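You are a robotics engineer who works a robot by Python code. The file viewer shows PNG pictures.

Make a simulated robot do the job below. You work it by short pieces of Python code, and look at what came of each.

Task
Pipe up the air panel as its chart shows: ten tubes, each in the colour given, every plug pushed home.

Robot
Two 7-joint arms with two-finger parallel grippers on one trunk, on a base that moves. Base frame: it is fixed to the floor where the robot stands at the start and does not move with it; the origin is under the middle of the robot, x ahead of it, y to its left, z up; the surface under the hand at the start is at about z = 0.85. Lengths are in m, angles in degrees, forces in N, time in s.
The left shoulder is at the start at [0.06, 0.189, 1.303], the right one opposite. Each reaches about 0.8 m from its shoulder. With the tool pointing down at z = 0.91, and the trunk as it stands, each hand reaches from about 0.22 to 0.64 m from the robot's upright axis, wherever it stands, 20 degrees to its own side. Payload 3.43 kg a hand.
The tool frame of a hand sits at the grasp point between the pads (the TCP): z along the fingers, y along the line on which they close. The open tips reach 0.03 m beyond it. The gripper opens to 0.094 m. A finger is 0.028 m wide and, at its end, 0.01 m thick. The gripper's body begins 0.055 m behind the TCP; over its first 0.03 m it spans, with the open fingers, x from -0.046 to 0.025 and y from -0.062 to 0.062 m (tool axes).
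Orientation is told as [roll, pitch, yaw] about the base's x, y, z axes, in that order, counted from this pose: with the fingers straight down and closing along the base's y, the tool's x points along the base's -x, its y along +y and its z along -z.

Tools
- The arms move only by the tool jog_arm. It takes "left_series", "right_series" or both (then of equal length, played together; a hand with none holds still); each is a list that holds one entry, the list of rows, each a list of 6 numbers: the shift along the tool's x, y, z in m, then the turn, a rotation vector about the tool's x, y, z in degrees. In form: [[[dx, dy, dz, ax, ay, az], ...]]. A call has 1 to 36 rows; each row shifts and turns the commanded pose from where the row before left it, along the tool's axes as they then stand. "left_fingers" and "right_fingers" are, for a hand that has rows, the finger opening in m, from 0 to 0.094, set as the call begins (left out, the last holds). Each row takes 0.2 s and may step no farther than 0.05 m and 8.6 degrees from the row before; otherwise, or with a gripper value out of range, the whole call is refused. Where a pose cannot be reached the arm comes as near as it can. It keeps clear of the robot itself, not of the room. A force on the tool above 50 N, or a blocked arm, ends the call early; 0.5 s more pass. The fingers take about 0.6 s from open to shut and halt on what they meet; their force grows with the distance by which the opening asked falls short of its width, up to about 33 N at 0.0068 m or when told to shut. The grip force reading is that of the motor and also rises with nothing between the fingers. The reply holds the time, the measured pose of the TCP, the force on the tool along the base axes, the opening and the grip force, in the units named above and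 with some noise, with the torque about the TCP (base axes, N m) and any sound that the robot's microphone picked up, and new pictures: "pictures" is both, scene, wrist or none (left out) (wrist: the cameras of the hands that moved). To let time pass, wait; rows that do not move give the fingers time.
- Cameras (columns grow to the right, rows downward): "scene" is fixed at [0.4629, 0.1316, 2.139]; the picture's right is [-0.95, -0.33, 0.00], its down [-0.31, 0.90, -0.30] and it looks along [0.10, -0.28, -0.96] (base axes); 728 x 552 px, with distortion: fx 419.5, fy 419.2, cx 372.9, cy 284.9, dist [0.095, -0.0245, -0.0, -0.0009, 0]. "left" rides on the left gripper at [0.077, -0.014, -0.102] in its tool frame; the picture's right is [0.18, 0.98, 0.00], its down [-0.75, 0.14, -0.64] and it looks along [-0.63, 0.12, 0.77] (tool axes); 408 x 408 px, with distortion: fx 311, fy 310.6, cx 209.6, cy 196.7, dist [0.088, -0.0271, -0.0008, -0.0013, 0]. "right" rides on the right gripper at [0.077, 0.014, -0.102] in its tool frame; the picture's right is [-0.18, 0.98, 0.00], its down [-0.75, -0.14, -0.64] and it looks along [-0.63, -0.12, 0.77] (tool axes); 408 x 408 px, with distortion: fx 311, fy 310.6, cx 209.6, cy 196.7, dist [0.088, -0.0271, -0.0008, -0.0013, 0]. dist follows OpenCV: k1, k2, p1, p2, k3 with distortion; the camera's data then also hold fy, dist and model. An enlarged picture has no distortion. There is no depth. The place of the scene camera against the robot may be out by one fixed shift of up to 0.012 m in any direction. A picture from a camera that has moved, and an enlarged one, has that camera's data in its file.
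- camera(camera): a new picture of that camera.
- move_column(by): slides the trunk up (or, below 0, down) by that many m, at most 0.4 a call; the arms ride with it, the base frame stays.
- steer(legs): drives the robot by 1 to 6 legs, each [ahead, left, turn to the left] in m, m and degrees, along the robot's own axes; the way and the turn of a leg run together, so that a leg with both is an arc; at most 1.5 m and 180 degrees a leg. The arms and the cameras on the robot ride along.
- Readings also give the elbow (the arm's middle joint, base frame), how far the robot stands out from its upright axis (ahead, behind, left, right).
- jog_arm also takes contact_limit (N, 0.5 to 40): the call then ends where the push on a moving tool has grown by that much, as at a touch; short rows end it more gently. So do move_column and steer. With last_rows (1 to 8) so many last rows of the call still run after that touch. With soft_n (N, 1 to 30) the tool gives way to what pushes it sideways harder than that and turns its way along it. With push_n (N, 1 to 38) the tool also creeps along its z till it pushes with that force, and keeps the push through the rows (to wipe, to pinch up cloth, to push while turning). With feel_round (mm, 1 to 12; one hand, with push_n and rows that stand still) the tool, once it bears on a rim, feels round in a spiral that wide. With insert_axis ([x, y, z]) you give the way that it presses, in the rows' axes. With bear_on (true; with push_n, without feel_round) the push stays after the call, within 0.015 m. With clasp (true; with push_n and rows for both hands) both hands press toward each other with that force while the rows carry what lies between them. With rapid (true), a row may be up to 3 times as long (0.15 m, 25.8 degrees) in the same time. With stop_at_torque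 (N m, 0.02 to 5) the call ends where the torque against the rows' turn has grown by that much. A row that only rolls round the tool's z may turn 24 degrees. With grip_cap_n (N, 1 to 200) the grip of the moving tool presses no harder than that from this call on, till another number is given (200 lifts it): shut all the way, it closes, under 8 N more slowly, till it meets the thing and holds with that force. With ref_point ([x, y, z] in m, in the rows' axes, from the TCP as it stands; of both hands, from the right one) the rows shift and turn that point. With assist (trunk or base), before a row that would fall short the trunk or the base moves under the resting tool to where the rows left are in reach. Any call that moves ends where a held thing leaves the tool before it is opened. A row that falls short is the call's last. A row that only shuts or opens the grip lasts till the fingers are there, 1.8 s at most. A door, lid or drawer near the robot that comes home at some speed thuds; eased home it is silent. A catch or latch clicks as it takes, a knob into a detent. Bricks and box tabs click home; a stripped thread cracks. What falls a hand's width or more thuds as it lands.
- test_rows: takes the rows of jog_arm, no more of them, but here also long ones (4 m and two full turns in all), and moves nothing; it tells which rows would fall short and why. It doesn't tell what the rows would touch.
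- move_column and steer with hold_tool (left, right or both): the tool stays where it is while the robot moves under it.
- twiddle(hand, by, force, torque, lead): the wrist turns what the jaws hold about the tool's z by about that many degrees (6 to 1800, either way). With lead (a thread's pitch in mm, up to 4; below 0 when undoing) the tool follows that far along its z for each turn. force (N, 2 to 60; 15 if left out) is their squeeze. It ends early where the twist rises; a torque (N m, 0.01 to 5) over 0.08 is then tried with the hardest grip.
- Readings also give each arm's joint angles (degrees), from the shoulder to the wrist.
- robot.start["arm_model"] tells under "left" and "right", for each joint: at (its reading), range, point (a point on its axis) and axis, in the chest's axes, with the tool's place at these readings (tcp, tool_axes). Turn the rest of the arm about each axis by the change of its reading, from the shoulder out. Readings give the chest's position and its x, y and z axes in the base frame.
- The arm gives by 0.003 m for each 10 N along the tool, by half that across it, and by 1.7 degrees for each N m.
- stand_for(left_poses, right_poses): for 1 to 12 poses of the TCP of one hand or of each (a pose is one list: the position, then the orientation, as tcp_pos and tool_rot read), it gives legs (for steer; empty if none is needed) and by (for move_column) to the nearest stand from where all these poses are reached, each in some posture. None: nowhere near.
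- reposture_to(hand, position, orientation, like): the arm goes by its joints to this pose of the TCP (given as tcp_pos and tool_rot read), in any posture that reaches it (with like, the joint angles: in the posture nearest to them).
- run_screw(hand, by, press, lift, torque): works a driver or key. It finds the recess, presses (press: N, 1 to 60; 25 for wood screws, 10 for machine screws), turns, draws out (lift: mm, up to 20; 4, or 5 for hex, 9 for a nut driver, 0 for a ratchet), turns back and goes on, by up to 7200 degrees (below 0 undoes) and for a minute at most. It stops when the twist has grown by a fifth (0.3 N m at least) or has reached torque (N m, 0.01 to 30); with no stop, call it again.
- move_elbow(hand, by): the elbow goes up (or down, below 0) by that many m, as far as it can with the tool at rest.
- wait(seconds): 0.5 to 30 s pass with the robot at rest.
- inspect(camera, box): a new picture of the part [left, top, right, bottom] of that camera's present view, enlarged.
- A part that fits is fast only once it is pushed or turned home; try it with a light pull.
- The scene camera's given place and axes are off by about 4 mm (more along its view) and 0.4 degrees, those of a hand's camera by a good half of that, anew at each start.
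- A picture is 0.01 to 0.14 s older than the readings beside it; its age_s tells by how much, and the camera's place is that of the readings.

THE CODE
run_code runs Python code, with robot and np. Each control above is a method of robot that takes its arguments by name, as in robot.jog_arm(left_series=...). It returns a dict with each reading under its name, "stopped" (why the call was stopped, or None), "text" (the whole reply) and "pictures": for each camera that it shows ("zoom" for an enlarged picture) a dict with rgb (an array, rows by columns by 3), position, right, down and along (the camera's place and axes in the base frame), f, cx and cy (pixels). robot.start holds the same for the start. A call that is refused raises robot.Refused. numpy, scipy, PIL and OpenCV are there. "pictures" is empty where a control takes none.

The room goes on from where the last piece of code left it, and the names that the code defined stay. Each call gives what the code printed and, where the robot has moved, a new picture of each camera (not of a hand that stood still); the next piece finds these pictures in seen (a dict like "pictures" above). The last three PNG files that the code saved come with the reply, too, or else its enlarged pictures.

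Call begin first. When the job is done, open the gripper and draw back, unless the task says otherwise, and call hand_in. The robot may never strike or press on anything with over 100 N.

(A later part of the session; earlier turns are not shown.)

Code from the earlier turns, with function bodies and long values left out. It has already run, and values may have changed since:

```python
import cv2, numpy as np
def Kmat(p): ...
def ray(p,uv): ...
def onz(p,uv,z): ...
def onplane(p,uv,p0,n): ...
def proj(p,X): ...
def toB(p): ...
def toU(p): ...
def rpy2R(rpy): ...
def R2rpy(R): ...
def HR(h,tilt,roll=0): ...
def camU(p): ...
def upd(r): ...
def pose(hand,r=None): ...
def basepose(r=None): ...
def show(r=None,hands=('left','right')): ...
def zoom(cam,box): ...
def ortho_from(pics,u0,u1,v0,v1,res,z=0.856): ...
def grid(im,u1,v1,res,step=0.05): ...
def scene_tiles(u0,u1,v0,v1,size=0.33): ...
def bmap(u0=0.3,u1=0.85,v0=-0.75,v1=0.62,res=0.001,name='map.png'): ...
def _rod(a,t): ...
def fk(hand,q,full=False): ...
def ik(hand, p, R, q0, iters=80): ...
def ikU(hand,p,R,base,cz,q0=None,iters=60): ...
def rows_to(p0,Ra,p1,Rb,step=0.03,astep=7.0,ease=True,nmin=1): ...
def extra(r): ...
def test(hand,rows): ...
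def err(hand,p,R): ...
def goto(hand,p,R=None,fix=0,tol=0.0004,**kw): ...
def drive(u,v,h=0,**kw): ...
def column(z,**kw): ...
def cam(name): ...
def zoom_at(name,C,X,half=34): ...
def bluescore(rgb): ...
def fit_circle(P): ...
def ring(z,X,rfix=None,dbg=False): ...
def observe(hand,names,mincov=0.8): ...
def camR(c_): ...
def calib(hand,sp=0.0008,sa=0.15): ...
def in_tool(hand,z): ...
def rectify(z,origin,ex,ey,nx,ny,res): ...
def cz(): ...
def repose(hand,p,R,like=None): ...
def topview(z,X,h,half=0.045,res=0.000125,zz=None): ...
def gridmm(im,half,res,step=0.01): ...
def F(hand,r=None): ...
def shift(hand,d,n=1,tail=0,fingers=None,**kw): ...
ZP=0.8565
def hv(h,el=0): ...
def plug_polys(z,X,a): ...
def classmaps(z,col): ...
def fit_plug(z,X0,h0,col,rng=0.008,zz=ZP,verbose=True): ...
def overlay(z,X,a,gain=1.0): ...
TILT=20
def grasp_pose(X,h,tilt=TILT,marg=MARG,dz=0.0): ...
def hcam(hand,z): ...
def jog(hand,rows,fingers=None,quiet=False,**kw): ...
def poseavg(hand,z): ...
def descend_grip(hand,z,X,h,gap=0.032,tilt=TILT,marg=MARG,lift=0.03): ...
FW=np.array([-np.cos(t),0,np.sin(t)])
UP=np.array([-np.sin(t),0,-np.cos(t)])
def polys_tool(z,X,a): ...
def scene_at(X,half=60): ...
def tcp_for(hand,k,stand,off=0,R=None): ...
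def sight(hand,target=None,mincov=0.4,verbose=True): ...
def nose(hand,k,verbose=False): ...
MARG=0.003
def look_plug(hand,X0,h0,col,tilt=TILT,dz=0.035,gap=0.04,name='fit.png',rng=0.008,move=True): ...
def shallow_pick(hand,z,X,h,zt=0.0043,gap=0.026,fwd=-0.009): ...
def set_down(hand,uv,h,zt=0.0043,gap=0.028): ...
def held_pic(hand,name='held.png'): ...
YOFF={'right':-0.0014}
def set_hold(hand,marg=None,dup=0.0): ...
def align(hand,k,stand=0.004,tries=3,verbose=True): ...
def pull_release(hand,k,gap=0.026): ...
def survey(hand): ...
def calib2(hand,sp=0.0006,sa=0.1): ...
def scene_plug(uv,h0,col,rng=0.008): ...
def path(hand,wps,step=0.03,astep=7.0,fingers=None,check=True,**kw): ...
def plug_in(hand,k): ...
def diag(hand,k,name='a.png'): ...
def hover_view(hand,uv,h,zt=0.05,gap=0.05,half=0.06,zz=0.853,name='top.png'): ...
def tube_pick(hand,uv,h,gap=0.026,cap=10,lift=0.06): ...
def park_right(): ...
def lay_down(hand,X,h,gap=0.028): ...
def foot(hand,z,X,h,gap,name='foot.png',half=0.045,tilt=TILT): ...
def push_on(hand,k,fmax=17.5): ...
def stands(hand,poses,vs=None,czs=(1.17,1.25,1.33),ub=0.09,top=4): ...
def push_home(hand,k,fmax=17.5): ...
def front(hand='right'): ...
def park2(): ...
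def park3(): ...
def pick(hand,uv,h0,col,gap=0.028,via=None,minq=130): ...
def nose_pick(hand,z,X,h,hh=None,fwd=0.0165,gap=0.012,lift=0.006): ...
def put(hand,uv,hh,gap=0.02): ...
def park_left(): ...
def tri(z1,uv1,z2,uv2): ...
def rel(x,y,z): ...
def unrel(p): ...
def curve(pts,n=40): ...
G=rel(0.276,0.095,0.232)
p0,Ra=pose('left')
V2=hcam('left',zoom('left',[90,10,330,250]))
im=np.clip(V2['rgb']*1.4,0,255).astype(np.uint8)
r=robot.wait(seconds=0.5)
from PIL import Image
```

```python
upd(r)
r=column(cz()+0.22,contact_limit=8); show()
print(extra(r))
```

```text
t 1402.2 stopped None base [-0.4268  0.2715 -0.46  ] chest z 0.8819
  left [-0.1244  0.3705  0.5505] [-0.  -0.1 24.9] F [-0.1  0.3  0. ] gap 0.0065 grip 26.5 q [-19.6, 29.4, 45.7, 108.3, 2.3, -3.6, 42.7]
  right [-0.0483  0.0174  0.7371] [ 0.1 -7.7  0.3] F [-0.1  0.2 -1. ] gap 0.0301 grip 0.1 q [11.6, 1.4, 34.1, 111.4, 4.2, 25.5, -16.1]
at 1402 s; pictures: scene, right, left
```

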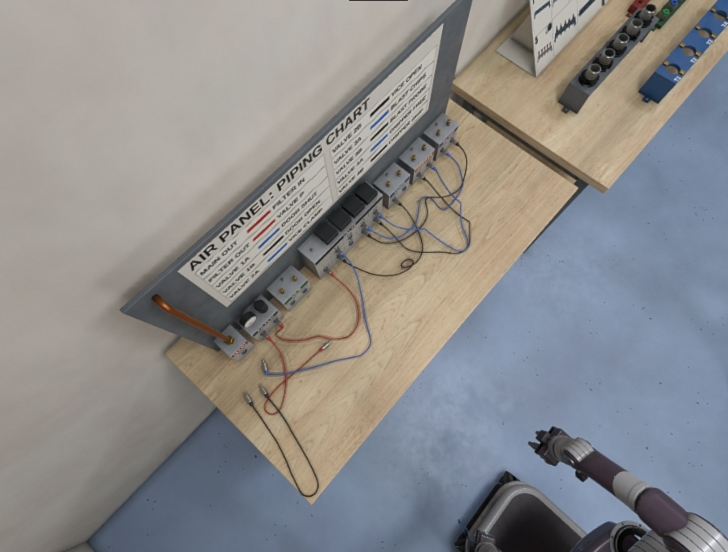

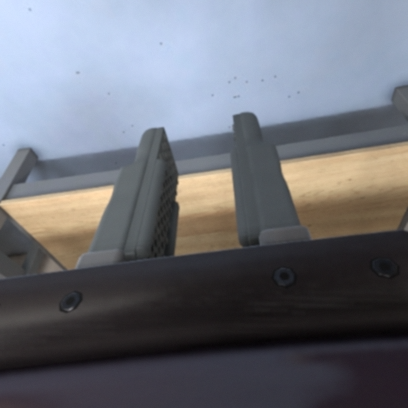

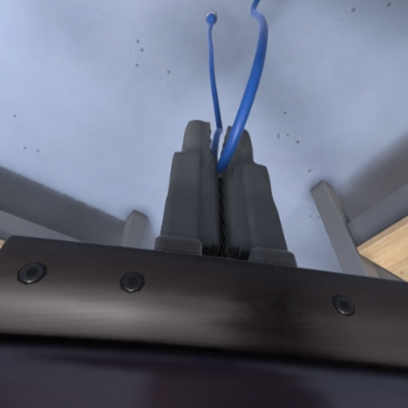

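```python
r=column(1.24); show()
b=basepose()
for relp,h,t in [((0.30,0.40,1.30),30,25),((0.30,0.40,1.30),30,40),((0.25,0.45,1.30),50,30),((0.35,0.35,1.30),20,35),((0.15,0.40,1.10),60,10),((0.14,0.45,1.10),60,10)]:
    for c_ in (1.17,1.24):
        q,e,mg=ikU('left',rel(*relp),HR(h,t),b,c_); print(relp,h,t,c_,q.round(0),round(e,4),mg.min().round(0))
```

```text
t 1409.9 stopped None base [-0.4268  0.2715 -0.46  ] chest z 1.2407
  left [-0.1252  0.3688  0.9075] [ 0.  -0.1 24.8] F [ 0.2 -0.1  0.7] gap 0.0065 grip 25.9 q [-19.7, 29.8, 45.3, 108.7, 2.0, -4.0, 43.1]
  right [-0.0472  0.0163  1.0965] [ 0.1 -7.7  0.3] F [-0.3  0.3 -0.3] gap 0.0301 grip 0.0 q [11.7, 1.8, 33.5, 111.8, 4.2, 25.3, -16.2]
(0.3, 0.4, 1.3) 30 25 1.17 [ 45. -11.  -3. 112.   7.  55. -17.] 0.0157 0.0
(0.3, 0.4, 1.3) 30 25 1.24 [ 45. -12.   2. 123.   9.  43. -20.] 0.0 6.0
(0.3, 0.4, 1.3) 30 40 1.17 [ 48. -18.  -5. 125.  18.  40. -28.] 0.0013 0.0
(0.3, 0.4, 1.3) 30 40 1.24 [ 48. -18.   1. 135.  27.  26. -38.] 0.0014 0.0
(0.25, 0.45, 1.3) 50 30 1.17 [ 55. -15.  -1. 115.   3.  51.  -6.] 0.0 3.0
(0.25, 0.45, 1.3) 50 30 1.24 [ 55. -16.   5. 125.   4.  36.  -7.] 0.0 2.0
(0.35, 0.35, 1.3) 20 35 1.17 [ 33. -16.  -0. 117.  10.  45. -18.] 0.0 2.0
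(0.35, 0.35, 1.3) 20 35 1.24 [ 33. -18.   7. 126.  14.  31. -23.] 0.0 0.0
(0.15, 0.4, 1.1) 60 10 1.17 [ 68. -15.  14. 140.   2.  31.  -9.] 0.0 3.0
(0.15, 0.4, 1.1) 60 10 1.24 [ 68.  -5.  21. 143.   6.  11. -13.] 0.0 4.0
(0.14, 0.45, 1.1) 60 10 1.17 [ 75.  -9.  17. 130.   4.  32. -18.] 0.0 9.0
(0.14, 0.45, 1.1) 60 10 1.24 [ 75.  -1.  24. 132.   9.  16. -23.] 0.0 15.0
at 1410 s; pictures: scene, right, left
```

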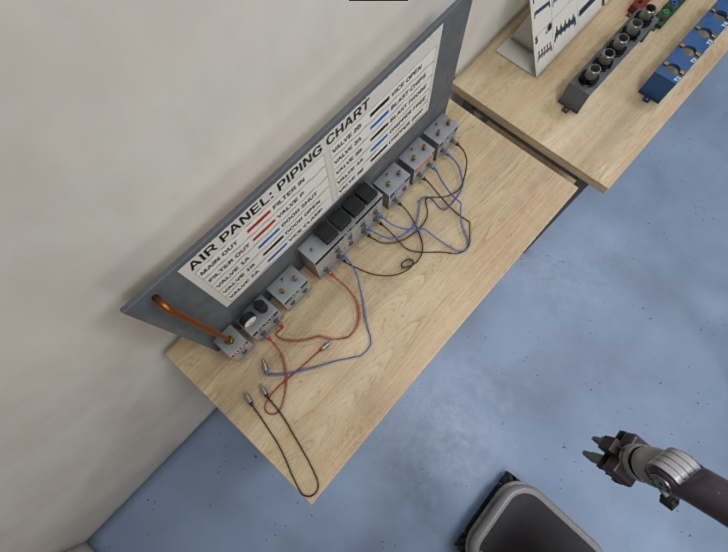

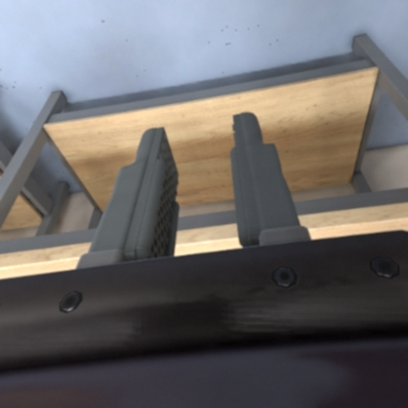

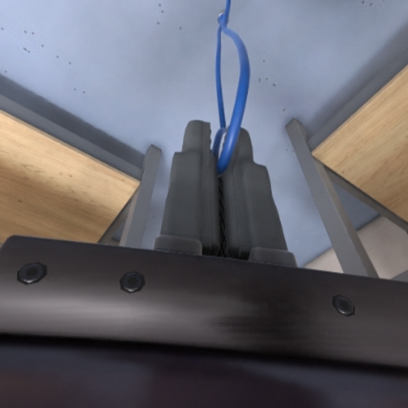

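```python
path('left',[(rel(0.36,0.22,1.05),HR(22,8)),(rel(0.37,0.32,1.29),HR(22,24))],step=0.025)
robot.wait(seconds=2); show()
```

```text
t 1419.2 stopped None base [-0.4268  0.2715 -0.46  ] chest z 1.2505
  left [-0.0554  0.5929  1.2907] [  0.  -24.1  22. ] F [-0.5  0.9 -1.2] gap 0.0066 grip 25.3 q [24.3, -14.5, 15.2, 114.8, 1.2, 40.3, -2.5]
  right [-0.0478  0.018   1.096 ] [ 0.  -7.9 -0.3] F [ 0.2 -0.4  0.3] gap 0.0301 grip 0.0 q [11.6, -0.6, 40.1, 107.8, 4.1, 24.9, -15.6]
at 1421 s; pictures: scene, left
```

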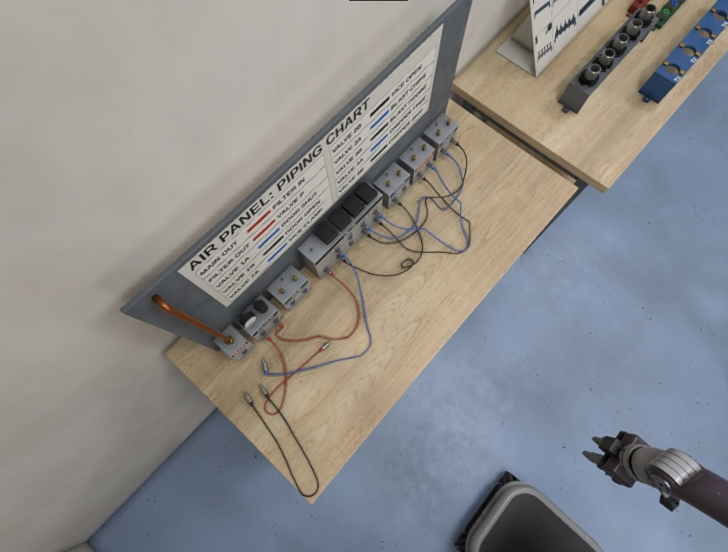

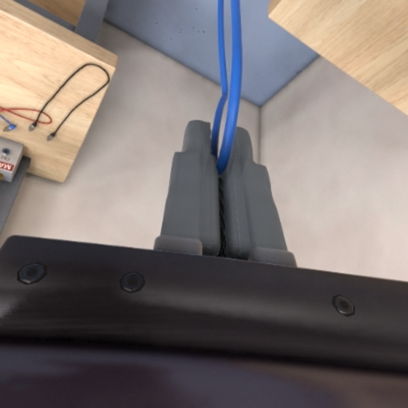

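```python
path('right',[(rel(0.40,-0.05,1.05),HR(75,30))],step=0.04)
C=cam('right'); 
for zz_ in (1.29,1.0,0.9,0.85): print(zz_,proj(C,[-0.06,0.59,zz_]))
```

```text
1.29 [394.6243 487.2193]
1.0 [330.4028 226.6188]
0.9 [316.1533 164.6789]
0.85 [309.9726 136.8001]
at 1428 s; pictures: scene, right
```

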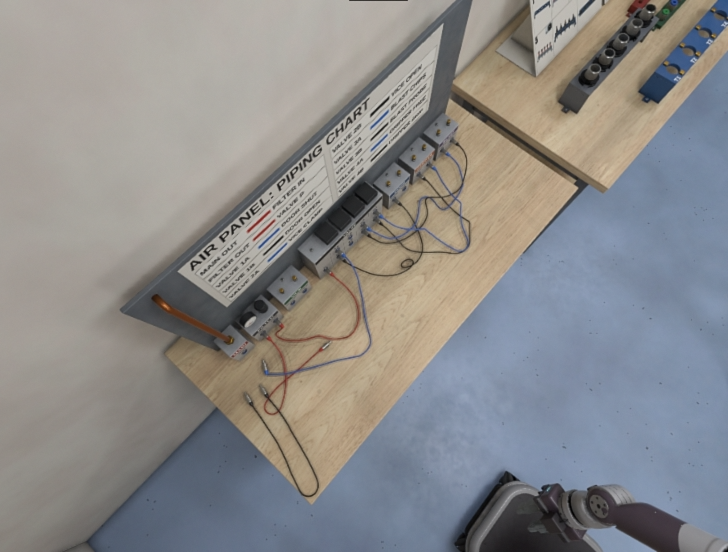

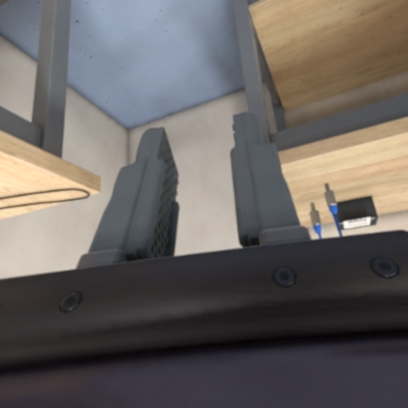

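```python
z=zoom('right',[290,160,400,250]); Image.fromarray(z['rgb']).rotate(180).save('a.png')
path('right',[(rel(0.30,-0.30,1.12),HR(-15,10))],step=0.04)
drive(0.095,0.30,contact_limit=8); show()
im=bmap(0.3,0.85,-0.45,0.62)
```

```text
t 1447.1 stopped None base [ 0.0935  0.3018 -0.36  ] chest z 1.2502
  left [0.4619 0.6256 1.2908] [ -0.1 -24.   22.4] F [ 0.4  0.5 -0.3] gap 0.0066 grip 24.9 q [24.3, -17.0, 19.5, 112.1, 1.2, 41.3, -2.4]
  right [ 0.397  -0.0005  1.1225] [  0.2  -9.8 -14.4] F [-0.1 -0.5 -0.8] gap 0.0301 grip 0.1 q [26.0, 0.6, 16.5, 136.0, 7.5, 17.4, -18.9]
at 1448 s; pictures: scene, right, left, a.png, map.png
```

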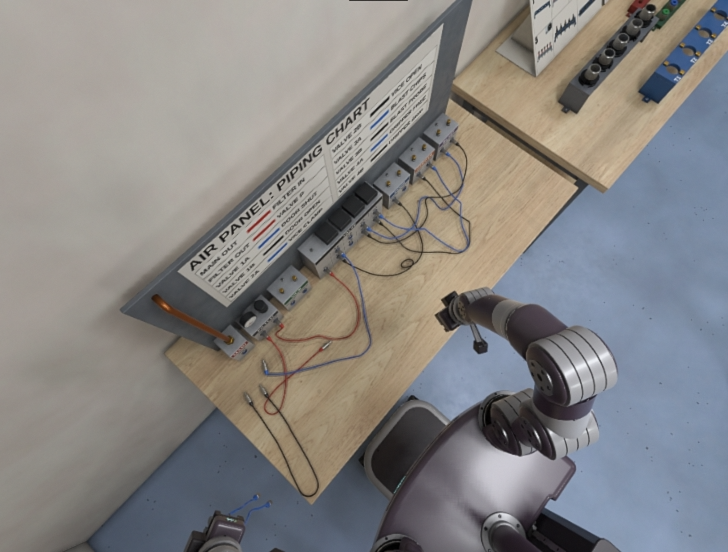

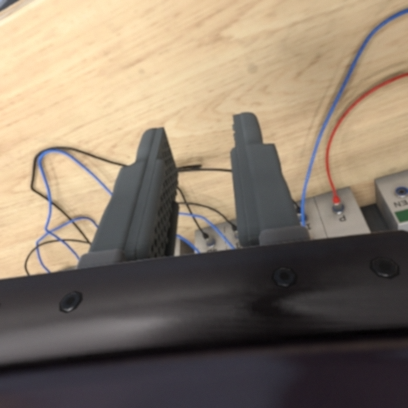

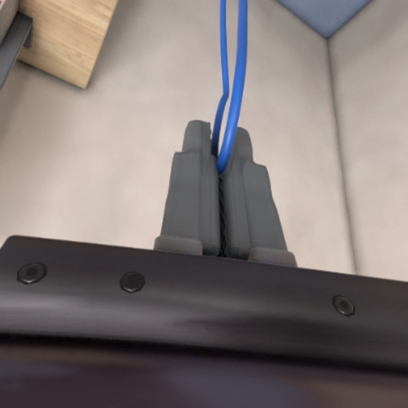

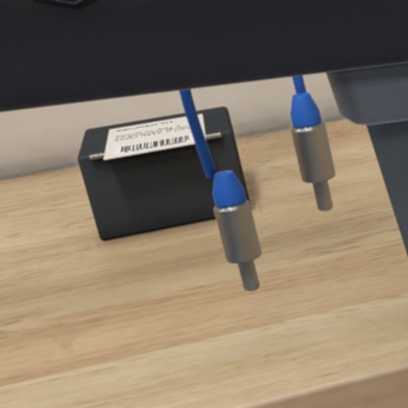

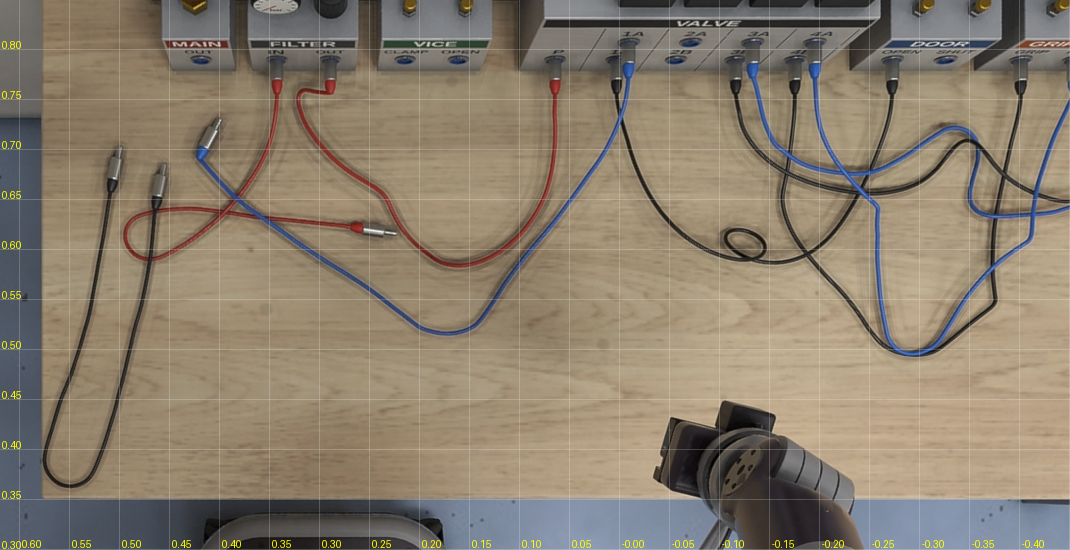

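```python
X0,h1,im=scene_plug((0.722,0.405),-32,'blue'); Image.fromarray(im).resize((400,400)).save('a.png')
pg=grasp_pose(X0,h1); pu=grasp_pose(X0,h1,dz=0.035)
for vb in (0.30,0.35):
  for c_ in (1.12,1.17,1.2,1.24):
    o=[ikU('right',*p,[0.095,vb,0],c_) for p in (pg,pu)]
    print(vb,c_,[(q.round(0).tolist(),round(e,4),mg.min().round(0)) for q,e,mg in o])
set_hold('right')
stands('right',[tcp_for('right','DSHUT',0.02),tcp_for('right','DSHUT',-0.018)],czs=(1.17,1.2,1.24),ub=0.095,top=8);
```

```text
plug [0.7206 0.4054 0.8565] -27.3 shift [-1.4  0.4  4.7] quality 248
0.3 1.12 [([-35.0, 89.0, -12.0, 30.0, -20.0, 55.0, 70.0], np.float64(0.0494), np.float64(0.0)), ([-35.0, 84.0, -11.0, 33.0, -19.0, 55.0, 69.0], np.float64(0.0572), np.float64(0.0))]
0.3 1.17 [([-35.0, 90.0, -9.0, 34.0, -22.0, 55.0, 73.0], np.float64(0.011), np.float64(0.0)), ([-35.0, 92.0, -12.0, 27.0, -20.0, 55.0, 70.0], np.float64(0.0502), np.float64(0.0))]
0.3 1.2 [([-35.0, 100.0, -12.0, 22.0, -21.0, 55.0, 71.0], np.float64(0.0327), np.float64(0.0)), ([-35.0, 97.0, -15.0, 27.0, -20.0, 55.0, 71.0], np.float64(0.0372), np.float64(0.0))]
0.3 1.24 [([-35.0, 97.0, -8.0, 30.0, -21.0, 48.0, 74.0], np.float64(0.0218), np.float64(7.0)), ([-35.0, 94.0, -8.0, 30.0, -22.0, 53.0, 73.0], np.float64(0.0129), np.float64(2.0))]
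0.35 1.12 [([-31.0, 70.0, 6.0, 44.0, -22.0, 51.0, 71.0], np.float64(0.0), np.float64(4.0)), ([-31.0, 66.0, 6.0, 45.0, -21.0, 54.0, 69.0], np.float64(0.0), np.float64(1.0))]
0.35 1.17 [([-31.0, 78.0, 4.0, 41.0, -23.0, 49.0, 72.0], np.float64(0.0), np.float64(6.0)), ([-31.0, 72.0, 5.0, 43.0, -22.0, 51.0, 71.0], np.float64(0.0), np.float64(4.0))]
0.35 1.2 [([-31.0, 83.0, 3.0, 37.0, -23.0, 48.0, 73.0], np.float64(0.0), np.float64(7.0)), ([-31.0, 77.0, 5.0, 41.0, -23.0, 49.0, 72.0], np.float64(0.0), np.float64(6.0))]
0.35 1.24 [([-31.0, 94.0, -2.0, 30.0, -22.0, 49.0, 72.0], np.float64(0.0), np.float64(6.0)), ([-31.0, 84.0, 2.0, 37.0, -23.0, 48.0, 73.0], np.float64(0.0), np.float64(7.0))]
(24.5, -0.19, 1.2, [array([-8., 57., 21., 61., -7., 22., 14.]), array([-8., 67., 13., 50., -5., 31., 11.])])
(24.5, -0.05, 1.2, [array([  8.,  57.,  21.,  61.,   7.,  22., -14.]), array([  7.,  67.,  13.,  50.,   5.,  30., -11.])])
(23.9, -0.12, 1.17, [array([-0., 51., 22., 64.,  0., 23.,  0.]), array([-0., 62., 14., 53.,  0., 31.,  0.])])
(23.8, -0.12, 1.2, [array([-0., 55., 22., 62.,  0., 21.,  0.]), array([-0., 66., 14., 51.,  0., 29.,  0.])])
(22.7, -0.19, 1.24, [array([-8., 63., 21., 57., -8., 20., 15.]), array([-8., 74., 12., 46., -5., 29., 12.])])
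(22.7, -0.05, 1.24, [array([  8.,  63.,  21.,  57.,   8.,  20., -15.]), array([  7.,  74.,  12.,  46.,   5.,  29., -12.])])
(22.6, -0.19, 1.17, [array([-8., 53., 20., 63., -7., 24., 14.]), array([-8., 63., 12., 52., -5., 32., 11.])])
(22.6, -0.05, 1.17, [array([  8.,  53.,  20.,  63.,   7.,  24., -14.]), array([  7.,  63.,  12.,  52.,   5.,  32., -11.])])
at 1451 s; pictures: a.png
```

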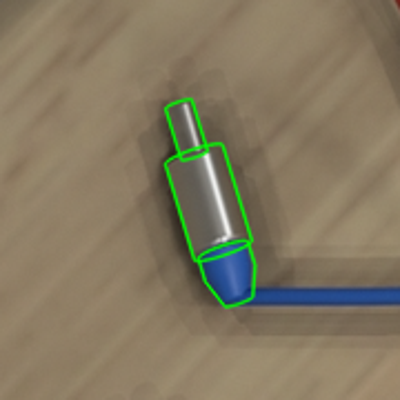

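```python
drive(0.095,0.375,contact_limit=8); column(1.225); show()
p,R=grasp_pose(X0,h1,TILT,MARG,dz=0.10)
path('right',[([0.52,0.22,1.06],HR(-20,12)),(p,HR(h1,16))],step=0.04)
z,X,h,ql=look_plug('right',X0,h1,'blue'); foot('right',z,X,h,0.026); show()
```

```text
t 1458.1 stopped None base [0.0927 0.3736 0.04  ] chest z 1.2247
  left [0.4639 0.6979 1.2648] [ -0.1 -24.   22.4] F [-0.8 -0.9 -0.3] gap 0.0066 grip 25.4 q [24.3, -17.3, 20.0, 111.8, 1.2, 41.3, -2.5]
  right [0.397  0.0726 1.0961] [  0.2  -9.9 -14.4] F [ 1.2  0.2 -0.4] gap 0.0301 grip 0.1 q [26.0, 1.0, 16.3, 136.0, 7.6, 17.2, -19.0]
plug [0.7248 0.4074 0.8565] -28.0 shift [ 1.2 -0.9 -0.6] quality 218
t 1463.6 stopped None base [0.0927 0.3737 0.04  ] chest z 1.225
  left [0.4656 0.6995 1.2631] [ -0.2 -24.1  22.4] F [-0.9 -0.4  0.1] gap 0.0066 grip 25.4 q [24.3, -17.3, 20.0, 112.0, 1.2, 41.2, -2.5]
  right [0.6977 0.4202 0.9175] [ -0.3 -20.2 -27.1] F [ 0.6 -0.7  0. ] gap 0.0401 grip 0.1 q [-29.2, 77.0, 4.7, 46.2, -24.8, 43.4, 73.0]
at 1464 s; pictures: scene, right, left, fit.png, foot.png
```

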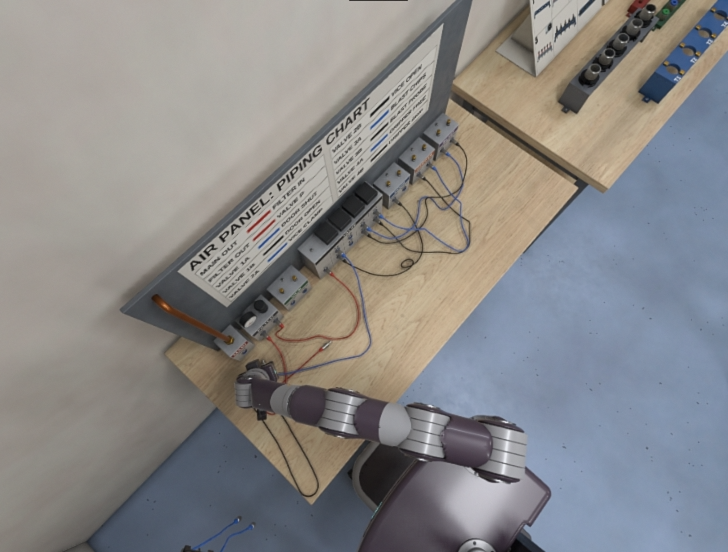

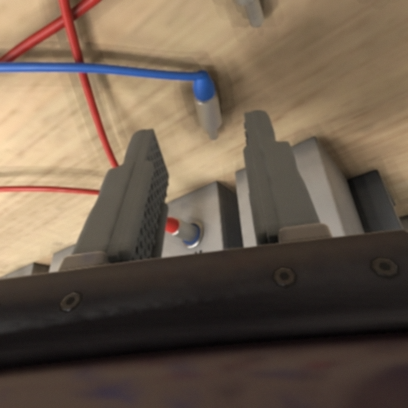

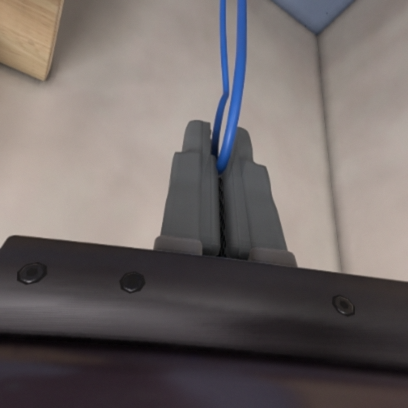

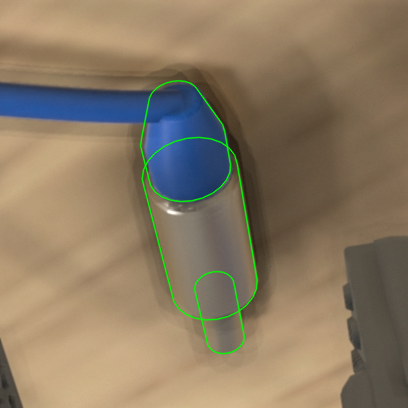

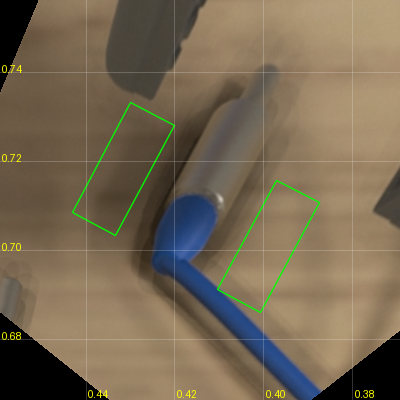

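```python
descend_grip('right',z,X,h,gap=0.026,marg=0.0015); set_hold('right',0.0015); held_pic('right'); show(hands=('right',))
```

```text
touch z err 0.7 mm
gap 0.0114 grip 33.0 F [ 0.6 -0.4  0.6]
lifted gap 0.0114 F [-0.5 -0.1 -1.2]
t 1469.9 stopped None base [0.0927 0.3737 0.04  ] chest z 1.2249
  right [0.7025 0.4202 0.9128] [ -0.1 -19.9 -28. ] F [-0.5 -0.1 -1.2] gap 0.0114 grip 32.9 q [-28.9, 79.8, 3.5, 42.9, -23.7, 45.2, 72.3]
at 1470 s; pictures: scene, right, held.png
```

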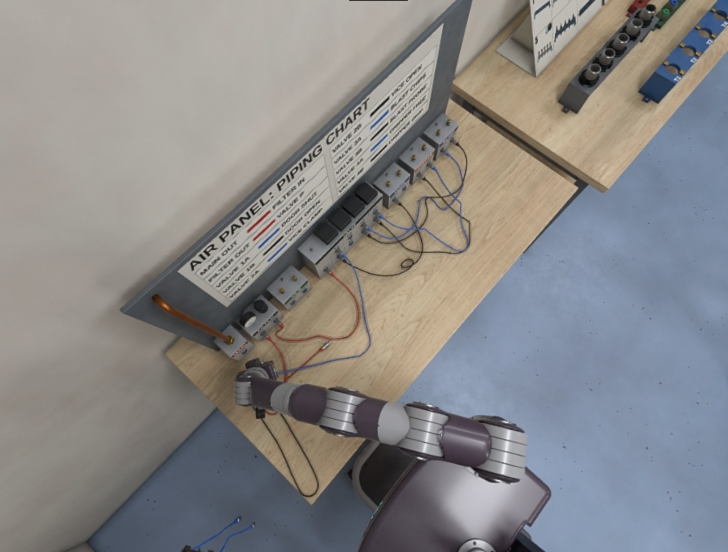

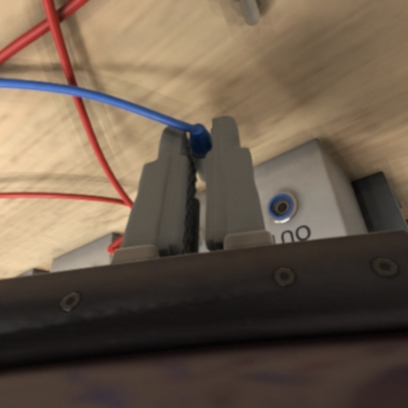

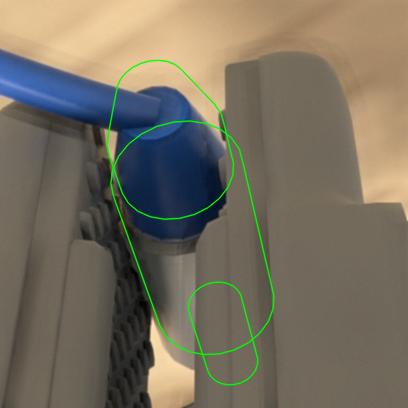

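```python
path('right',[([0.675,0.41,0.98],HR(-25,18)),([0.58,0.36,1.12],HR(-15,18)),([0.47,0.30,1.19],HR(-5,20))],step=0.02)
column(1.25); show()
```

```text
t 1476.9 stopped None base [0.0927 0.3737 0.04  ] chest z 1.2499
  left [0.4643 0.6989 1.289 ] [ -0.  -24.   22.4] F [ 0.3 -1.3 -0.5] gap 0.0066 grip 25.0 q [24.2, -17.4, 20.4, 111.7, 1.1, 41.3, -2.3]
  right [0.4691 0.2977 1.2158] [  0.2 -19.9  -5.4] F [-1.1 -0.8 -0.1] gap 0.0116 grip 33.6 q [-25.8, -5.4, 15.5, 120.6, -18.2, 33.3, 44.8]
at 1477 s; pictures: scene, right, left
```

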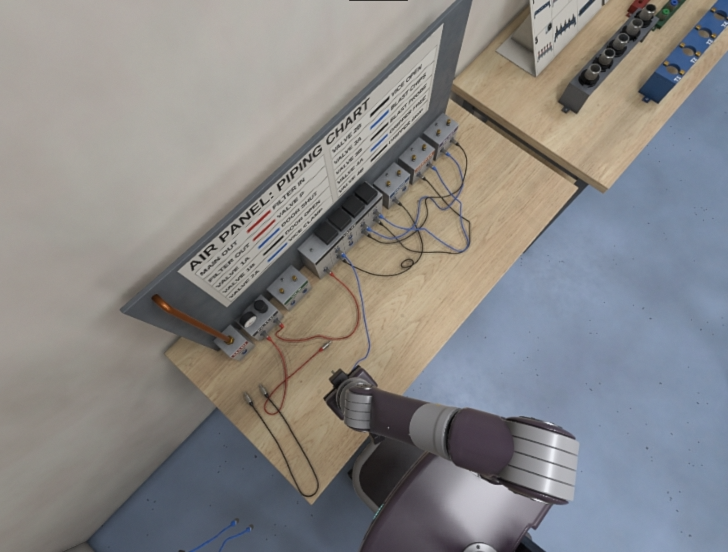

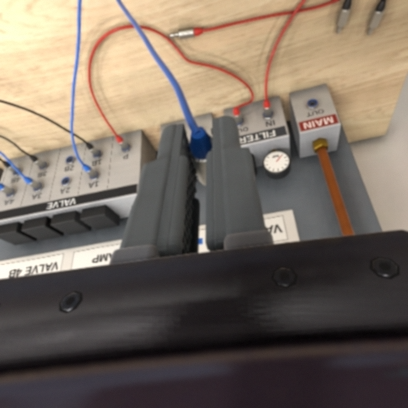

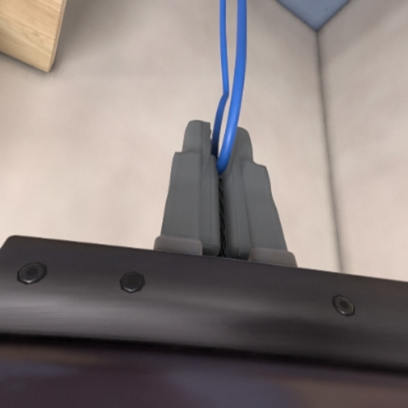

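```python
drive(0.095,-0.06,contact_limit=8); show()
path('right',[([0.52,-0.27,1.14],HR(0,20)),([0.63,-0.309,1.03],HR(0,20))],step=0.02); show()
```

```text
t 1486.4 stopped None base [ 0.0943 -0.0617 -0.36  ] chest z 1.249
  left [0.4656 0.2589 1.2909] [ -0.1 -24.1  21.9] F [-0.3 -0.4  0.4] gap 0.0066 grip 25.3 q [24.2, -17.4, 20.4, 111.6, 1.1, 41.3, -2.3]
  right [ 0.4682 -0.1415  1.2147] [  0.2 -19.9  -5.7] F [-0.6  0.2 -0.7] gap 0.0116 grip 32.8 q [-25.8, -5.4, 15.5, 120.5, -18.2, 33.3, 44.8]
t 1491.2 stopped None base [ 0.0943 -0.0617 -0.36  ] chest z 1.2497
  left [0.4658 0.2586 1.2896] [ -0.1 -24.1  21.9] F [ 0.6  0.  -0.1] gap 0.0066 grip 24.6 q [24.3, -17.5, 20.4, 111.7, 1.2, 41.3, -2.4]
  right [ 0.6301 -0.3088  1.03  ] [ -0.  -20.   -0.1] F [ 0.5  0.1 -0.9] gap 0.0116 grip 33.2 q [7.3, 34.8, 22.6, 91.4, 13.4, 11.6, -20.4]
at 1491 s; pictures: scene, right, left
```

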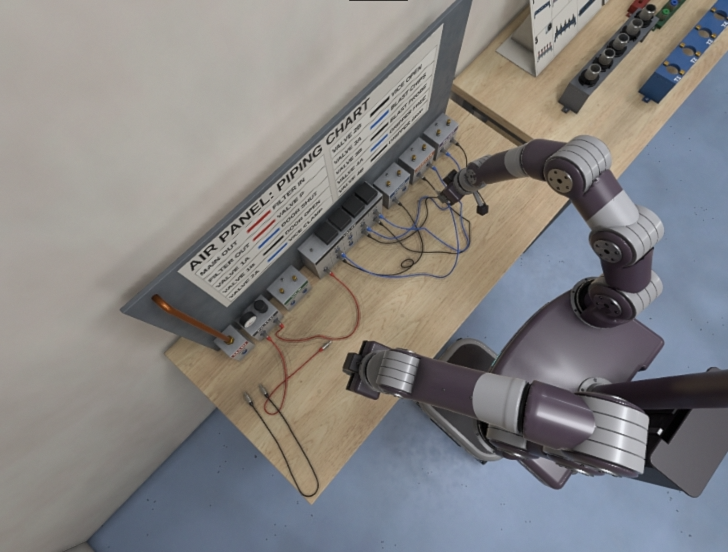

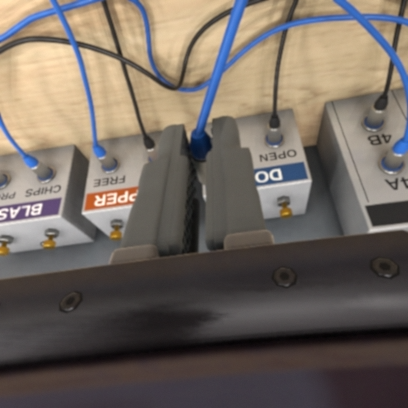

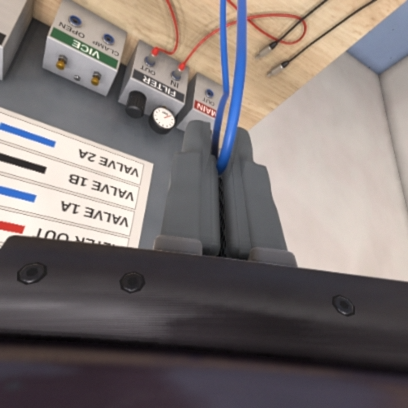

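```python
set_hold('right',0.004)
p,R=tcp_for('right','DSHUT',0.012)
path('right',[(p+[-0.005,0,0.05],R)],step=0.02)
path('right',[(p,R)],step=0.01,contact_limit=4); held_pic('right'); show(hands=('right',))
```

```text
t 1495.8 stopped None base [ 0.0943 -0.0617 -0.36  ] chest z 1.2497
  right [ 0.7266 -0.3065  0.9177] [ -0.  -19.9   0.2] F [ 0.1 -0.7 -0.3] gap 0.0116 grip 33.2 q [5.5, 68.7, 12.9, 58.6, 6.5, 20.0, -12.1]
at 1496 s; pictures: scene, right, held.png
```

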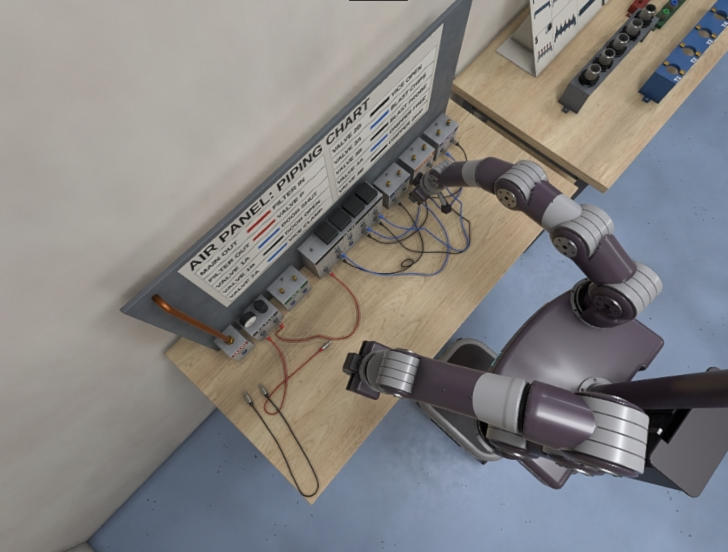

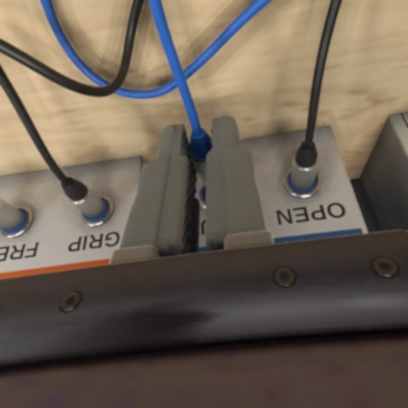

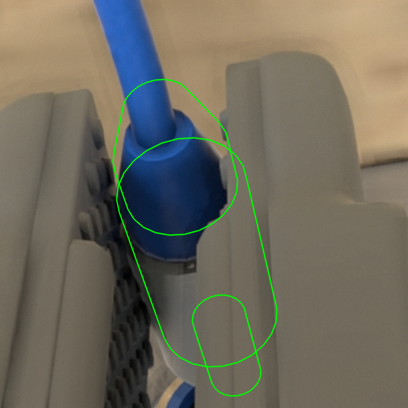

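```python
(p0,Ra),n=sight('right','DSHUT')
p,R=tcp_for('right','DSHUT',0.006,np.array([0,0,0.014]))
jog('right',rows_to(p0,Ra,p,R,step=0.005)+[[0]*6]*2)
r=shift('right',[0.012,0,0],n=24,contact_limit=1.5,quiet=True); print(r['stopped'],F('right'))
print(nose('right','DSHUT',True))
shift('right',[-0.008,0,0],n=2,tail=2)
diag('right','DSHUT')
```

```text
rings  DOPEN(0.2,-0.3 r8.54 c0.7) GGRIP(-1.0,-0.0 r8.51 c0.6) GFREE(-1.3,0.1 r8.45 c0.6) | corr [ 0.8  0.3 -0.4] cost 1.2
stopped in row 16 (right hand): the force on the tool changed by as much as was asked; the commanded pose now lies on the row's line, as far along as the tool got [-0.4694  0.346   0.7   ]
rings  DOPEN(-0.4,0.8 r8.47 c0.7) GGRIP(-0.4,0.8 r8.35 c0.6) GFREE(-0.4,0.8 r8.35 c0.6) | corr [-0.1  0.4 -0.6] cost 0.9
(array([ 1.3962, -1.1835, 12.2396]), array([  0.048 , -19.8643,  -0.2002]))
rings  DOPEN(-0.4,-0.0 r8.51 c0.7) GGRIP(-1.2,-0.0 r8.39 c0.6) GFREE(-1.6,-0.0 r8.41 c0.6) | corr [ 0.6  0.7 -0.4] cost 1.2
mm/px 0.06668235663293323
at 1502 s; pictures: scene, right, a.png
```

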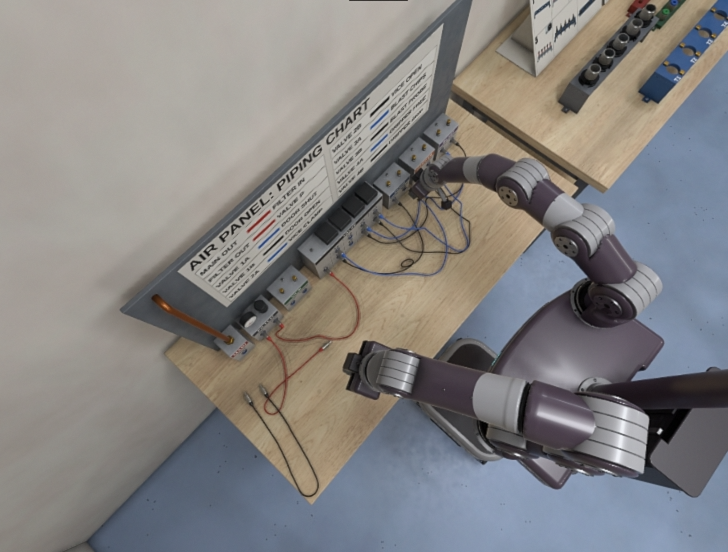

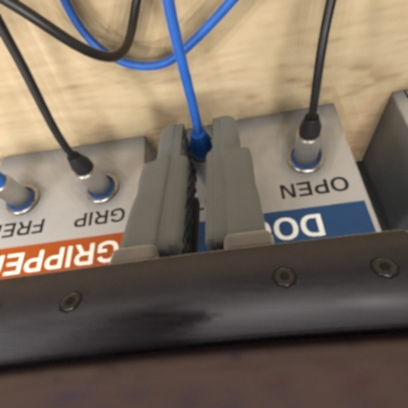

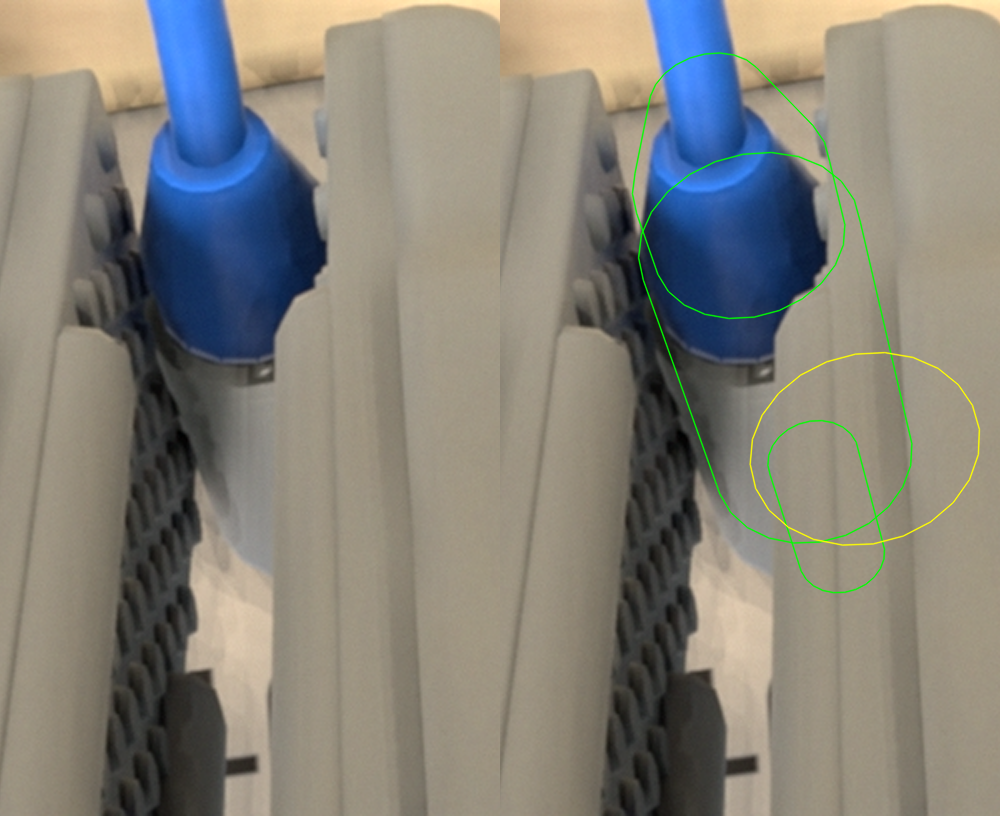

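```python
print(FW,UP)
zz=in_tool('right',zoom('right',[170,115,250,215])); S=2
def ov(zz,marg,dup,pitch,dy=0,hand='right'):
    im=np.clip(zz['rgb']*1.5,0,255).astype(np.uint8); im=cv2.resize(im,None,fx=S,fy=S,interpolation=cv2.INTER_CUBIC)
    X=(0.0234+marg)*FW+(-0.0265+dup)*UP+np.array([0,YOFF[hand]+dy,0]); a=np.cos(np.radians(pitch))*FW+np.sin(np.radians(pitch))*UP
    for pl in polys_tool(zz,X,a): cv2.polylines(im,[np.round(((pl+.5)*S-.5)*16).astype(np.int32)],True,(0,255,0),1,cv2.LINE_AA,4)
    return im[40:680,200:530]
Image.fromarray(np.hstack([ov(zz,0.008,0,0),ov(zz,0.0045,0.003,0),ov(zz,0.0045,0.002,-4),ov(zz,0.006,0.001,-3)])).save('a.png')
```

```text
[-0.9397  0.      0.342 ] [-0.342   0.     -0.9397]
at 1502 s; pictures: a.png
```

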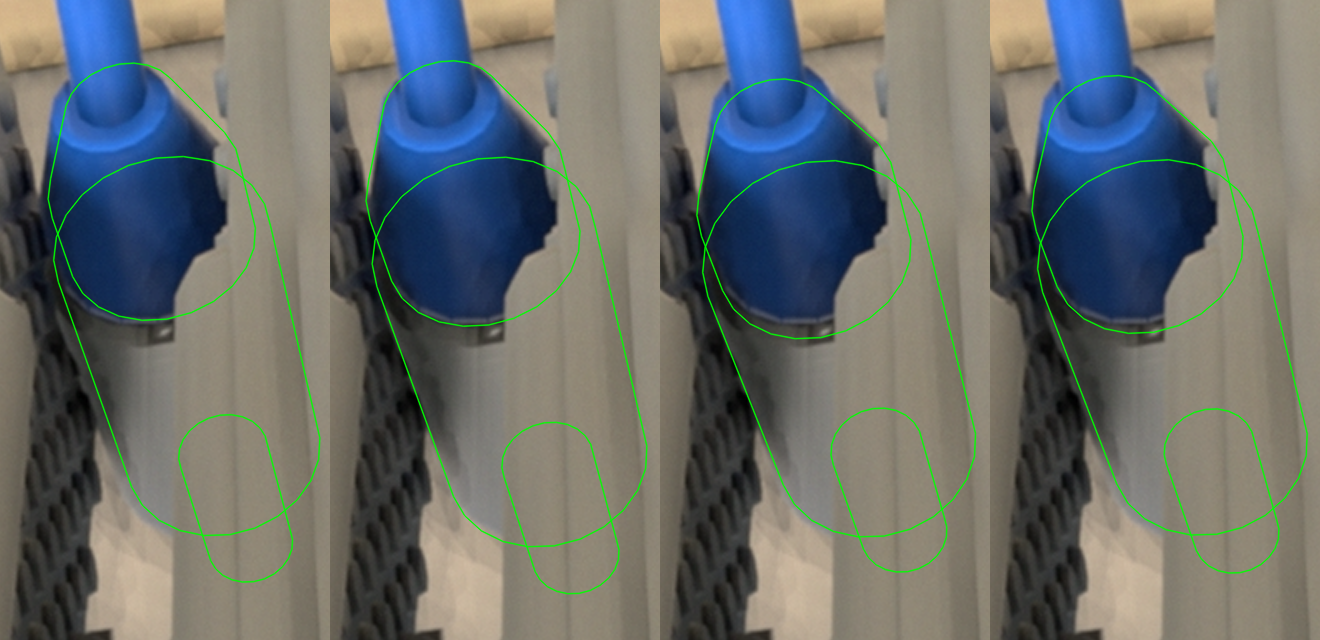

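```python
set_hold('right',0.0046,0.0026)
ok=plug_in('right','DSHUT'); print(ok); show(hands=('right',))
```

```text
rings  DOPEN(-0.4,-0.0 r8.51 c0.7) GGRIP(-1.3,-0.1 r8.48 c0.6) GFREE(-1.6,-0.0 r8.42 c0.6) | corr [ 0.6  0.7 -0.4] cost 1.0
aligned, last error [ 0.8 -0.2 -0.1] rings 3
first touch at [ 6.5 -0.  -0.3] F [-0.8  0.9 -0.1]
NOTE: heard: snap
push 4.3 2.5 3.7 3.9 6.7 7.4 8.5 8.6 10.3 11.7 12.6 9.7 SNAP 9.5 10.7 12.5 F [-12.5  -1.2   0.1] nose [17.9  0.1 -0.4] [ -0.1 -19.4   0.3]
pull ['-4.4', '-0.4', '-0.6', '1.4', '4.8'] depth 17.9 -> 17.8 HOLDS
True
t 1528.9 stopped None base [ 0.0943 -0.0617 -0.36  ] chest z 1.2495
  right [ 0.7374 -0.3074  0.9593] [ -0.1 -20.1   0.4] F [-0.4 -0.6  0.5] gap 0.0263 grip 0.0 q [5.6, 64.5, 11.9, 59.4, 5.4, 24.2, -11.1]
at 1529 s; pictures: scene, right, home.png
```

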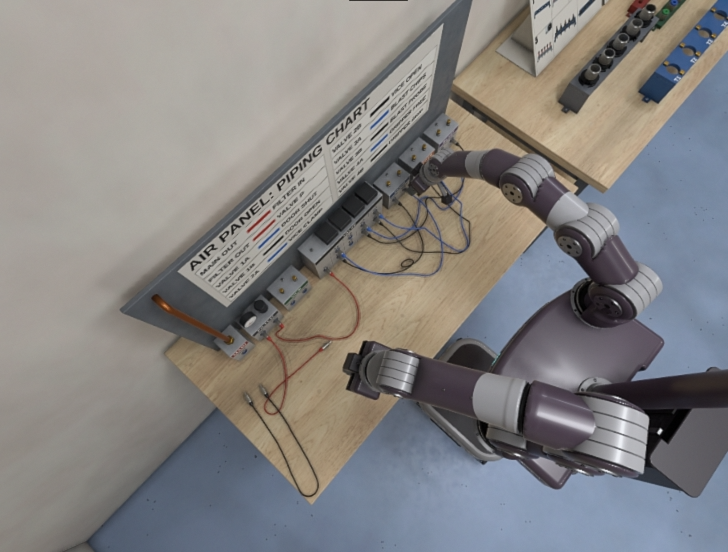

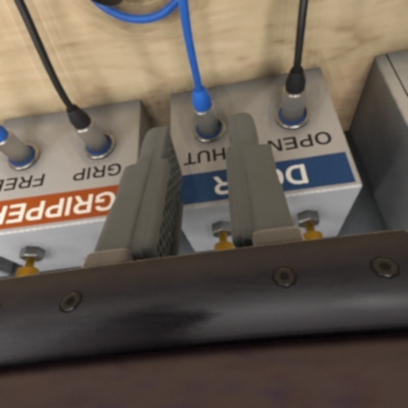

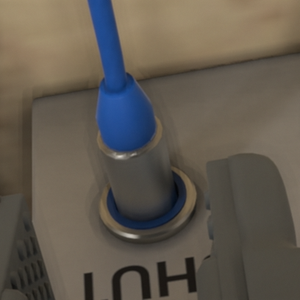

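```python
path('right',[([0.66,-0.308,1.03],HR(0,18))],step=0.03); park3()
set_hold('right')
pm=[tcp_for('right','MAIN',0.02),tcp_for('right','MAIN',-0.018)]
pg=[grasp_pose([0.619,0.236,ZP],-98),grasp_pose([0.619,0.236,ZP],-98,dz=0.04)]
for b in ([0.095,0.38,0],[0.095,0.41,0],[0.085,0.38,8],[0.075,0.38,14]):
  for c_ in (1.17,1.22):
    o=[ikU('right',*p,b,c_) for p in pm+pg]
    print(b,c_,[(q.round(0).astype(int).tolist(),float(round(e,4)),int(mg.min())) for q,e,mg in o])
im=bmap(0.3,0.85,-0.45,0.62)
```

```text
[0.095, 0.38, 0] 1.17 [([-24, 66, 9, 51, -14, 36, 34], 0.0, 18), ([-23, 81, 0, 33, -10, 48, 28], 0.0, 6), ([-16, 60, 14, 67, -24, 51, 131], 0.0, 4), ([-16, 54, 14, 69, -23, 54, 130], 0.0, 1)]
[0.095, 0.38, 0] 1.22 [([-24, 73, 9, 47, -15, 33, 35], 0.0, 21), ([-23, 92, -5, 26, -10, 48, 28], 0.0, 6), ([-16, 68, 14, 62, -25, 48, 133], 0.0, 7), ([-16, 61, 14, 66, -24, 50, 132], 0.0, 4)]
[0.095, 0.41, 0] 1.17 [([-21, 62, 13, 55, -13, 33, 31], 0.0, 22), ([-20, 75, 4, 40, -10, 43, 26], 0.0, 12), ([-13, 58, 15, 69, -25, 48, 130], 0.0, 6), ([-13, 53, 15, 71, -24, 51, 128], 0.0, 3)]
[0.095, 0.41, 0] 1.22 [([-21, 69, 13, 50, -14, 30, 33], 0.0, 25), ([-20, 84, 1, 36, -10, 41, 27], 0.0, 14), ([-13, 66, 14, 65, -26, 46, 131], 0.0, 9), ([-13, 60, 15, 68, -26, 48, 130], 0.0, 7)]
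[0.085, 0.38, 8] 1.17 [([-16, 60, 14, 57, -15, 32, 36], 0.0, 23), ([-14, 72, 5, 44, -12, 40, 30], 0.0, 14), ([-8, 56, 16, 72, -25, 47, 133], 0.0, 7), ([-8, 51, 15, 74, -24, 50, 131], 0.0, 4)]
[0.085, 0.38, 8] 1.22 [([-16, 67, 14, 53, -17, 29, 38], 0.0, 26), ([-14, 80, 4, 40, -12, 38, 31], 0.0, 16), ([-8, 64, 16, 68, -27, 44, 135], 0.0, 10), ([-8, 58, 16, 71, -26, 46, 133], 0.0, 8)]
[0.075, 0.38, 14] 1.17 [([-9, 57, 17, 60, -16, 29, 36], 0.0, 25), ([-8, 68, 8, 49, -12, 37, 30], 0.0, 18), ([-1, 54, 17, 75, -26, 45, 133], 0.0, 9), ([-1, 49, 16, 77, -25, 48, 131], 0.0, 6)]
[0.075, 0.38, 14] 1.22 [([-9, 64, 17, 56, -18, 26, 38], 0.0, 28), ([-8, 75, 8, 45, -13, 34, 31], 0.0, 20), ([-1, 62, 17, 70, -28, 42, 136], 0.0, 12), ([-1, 56, 17, 74, -27, 44, 134], 0.0, 10)]
at 1534 s; pictures: scene, right, map.png
```

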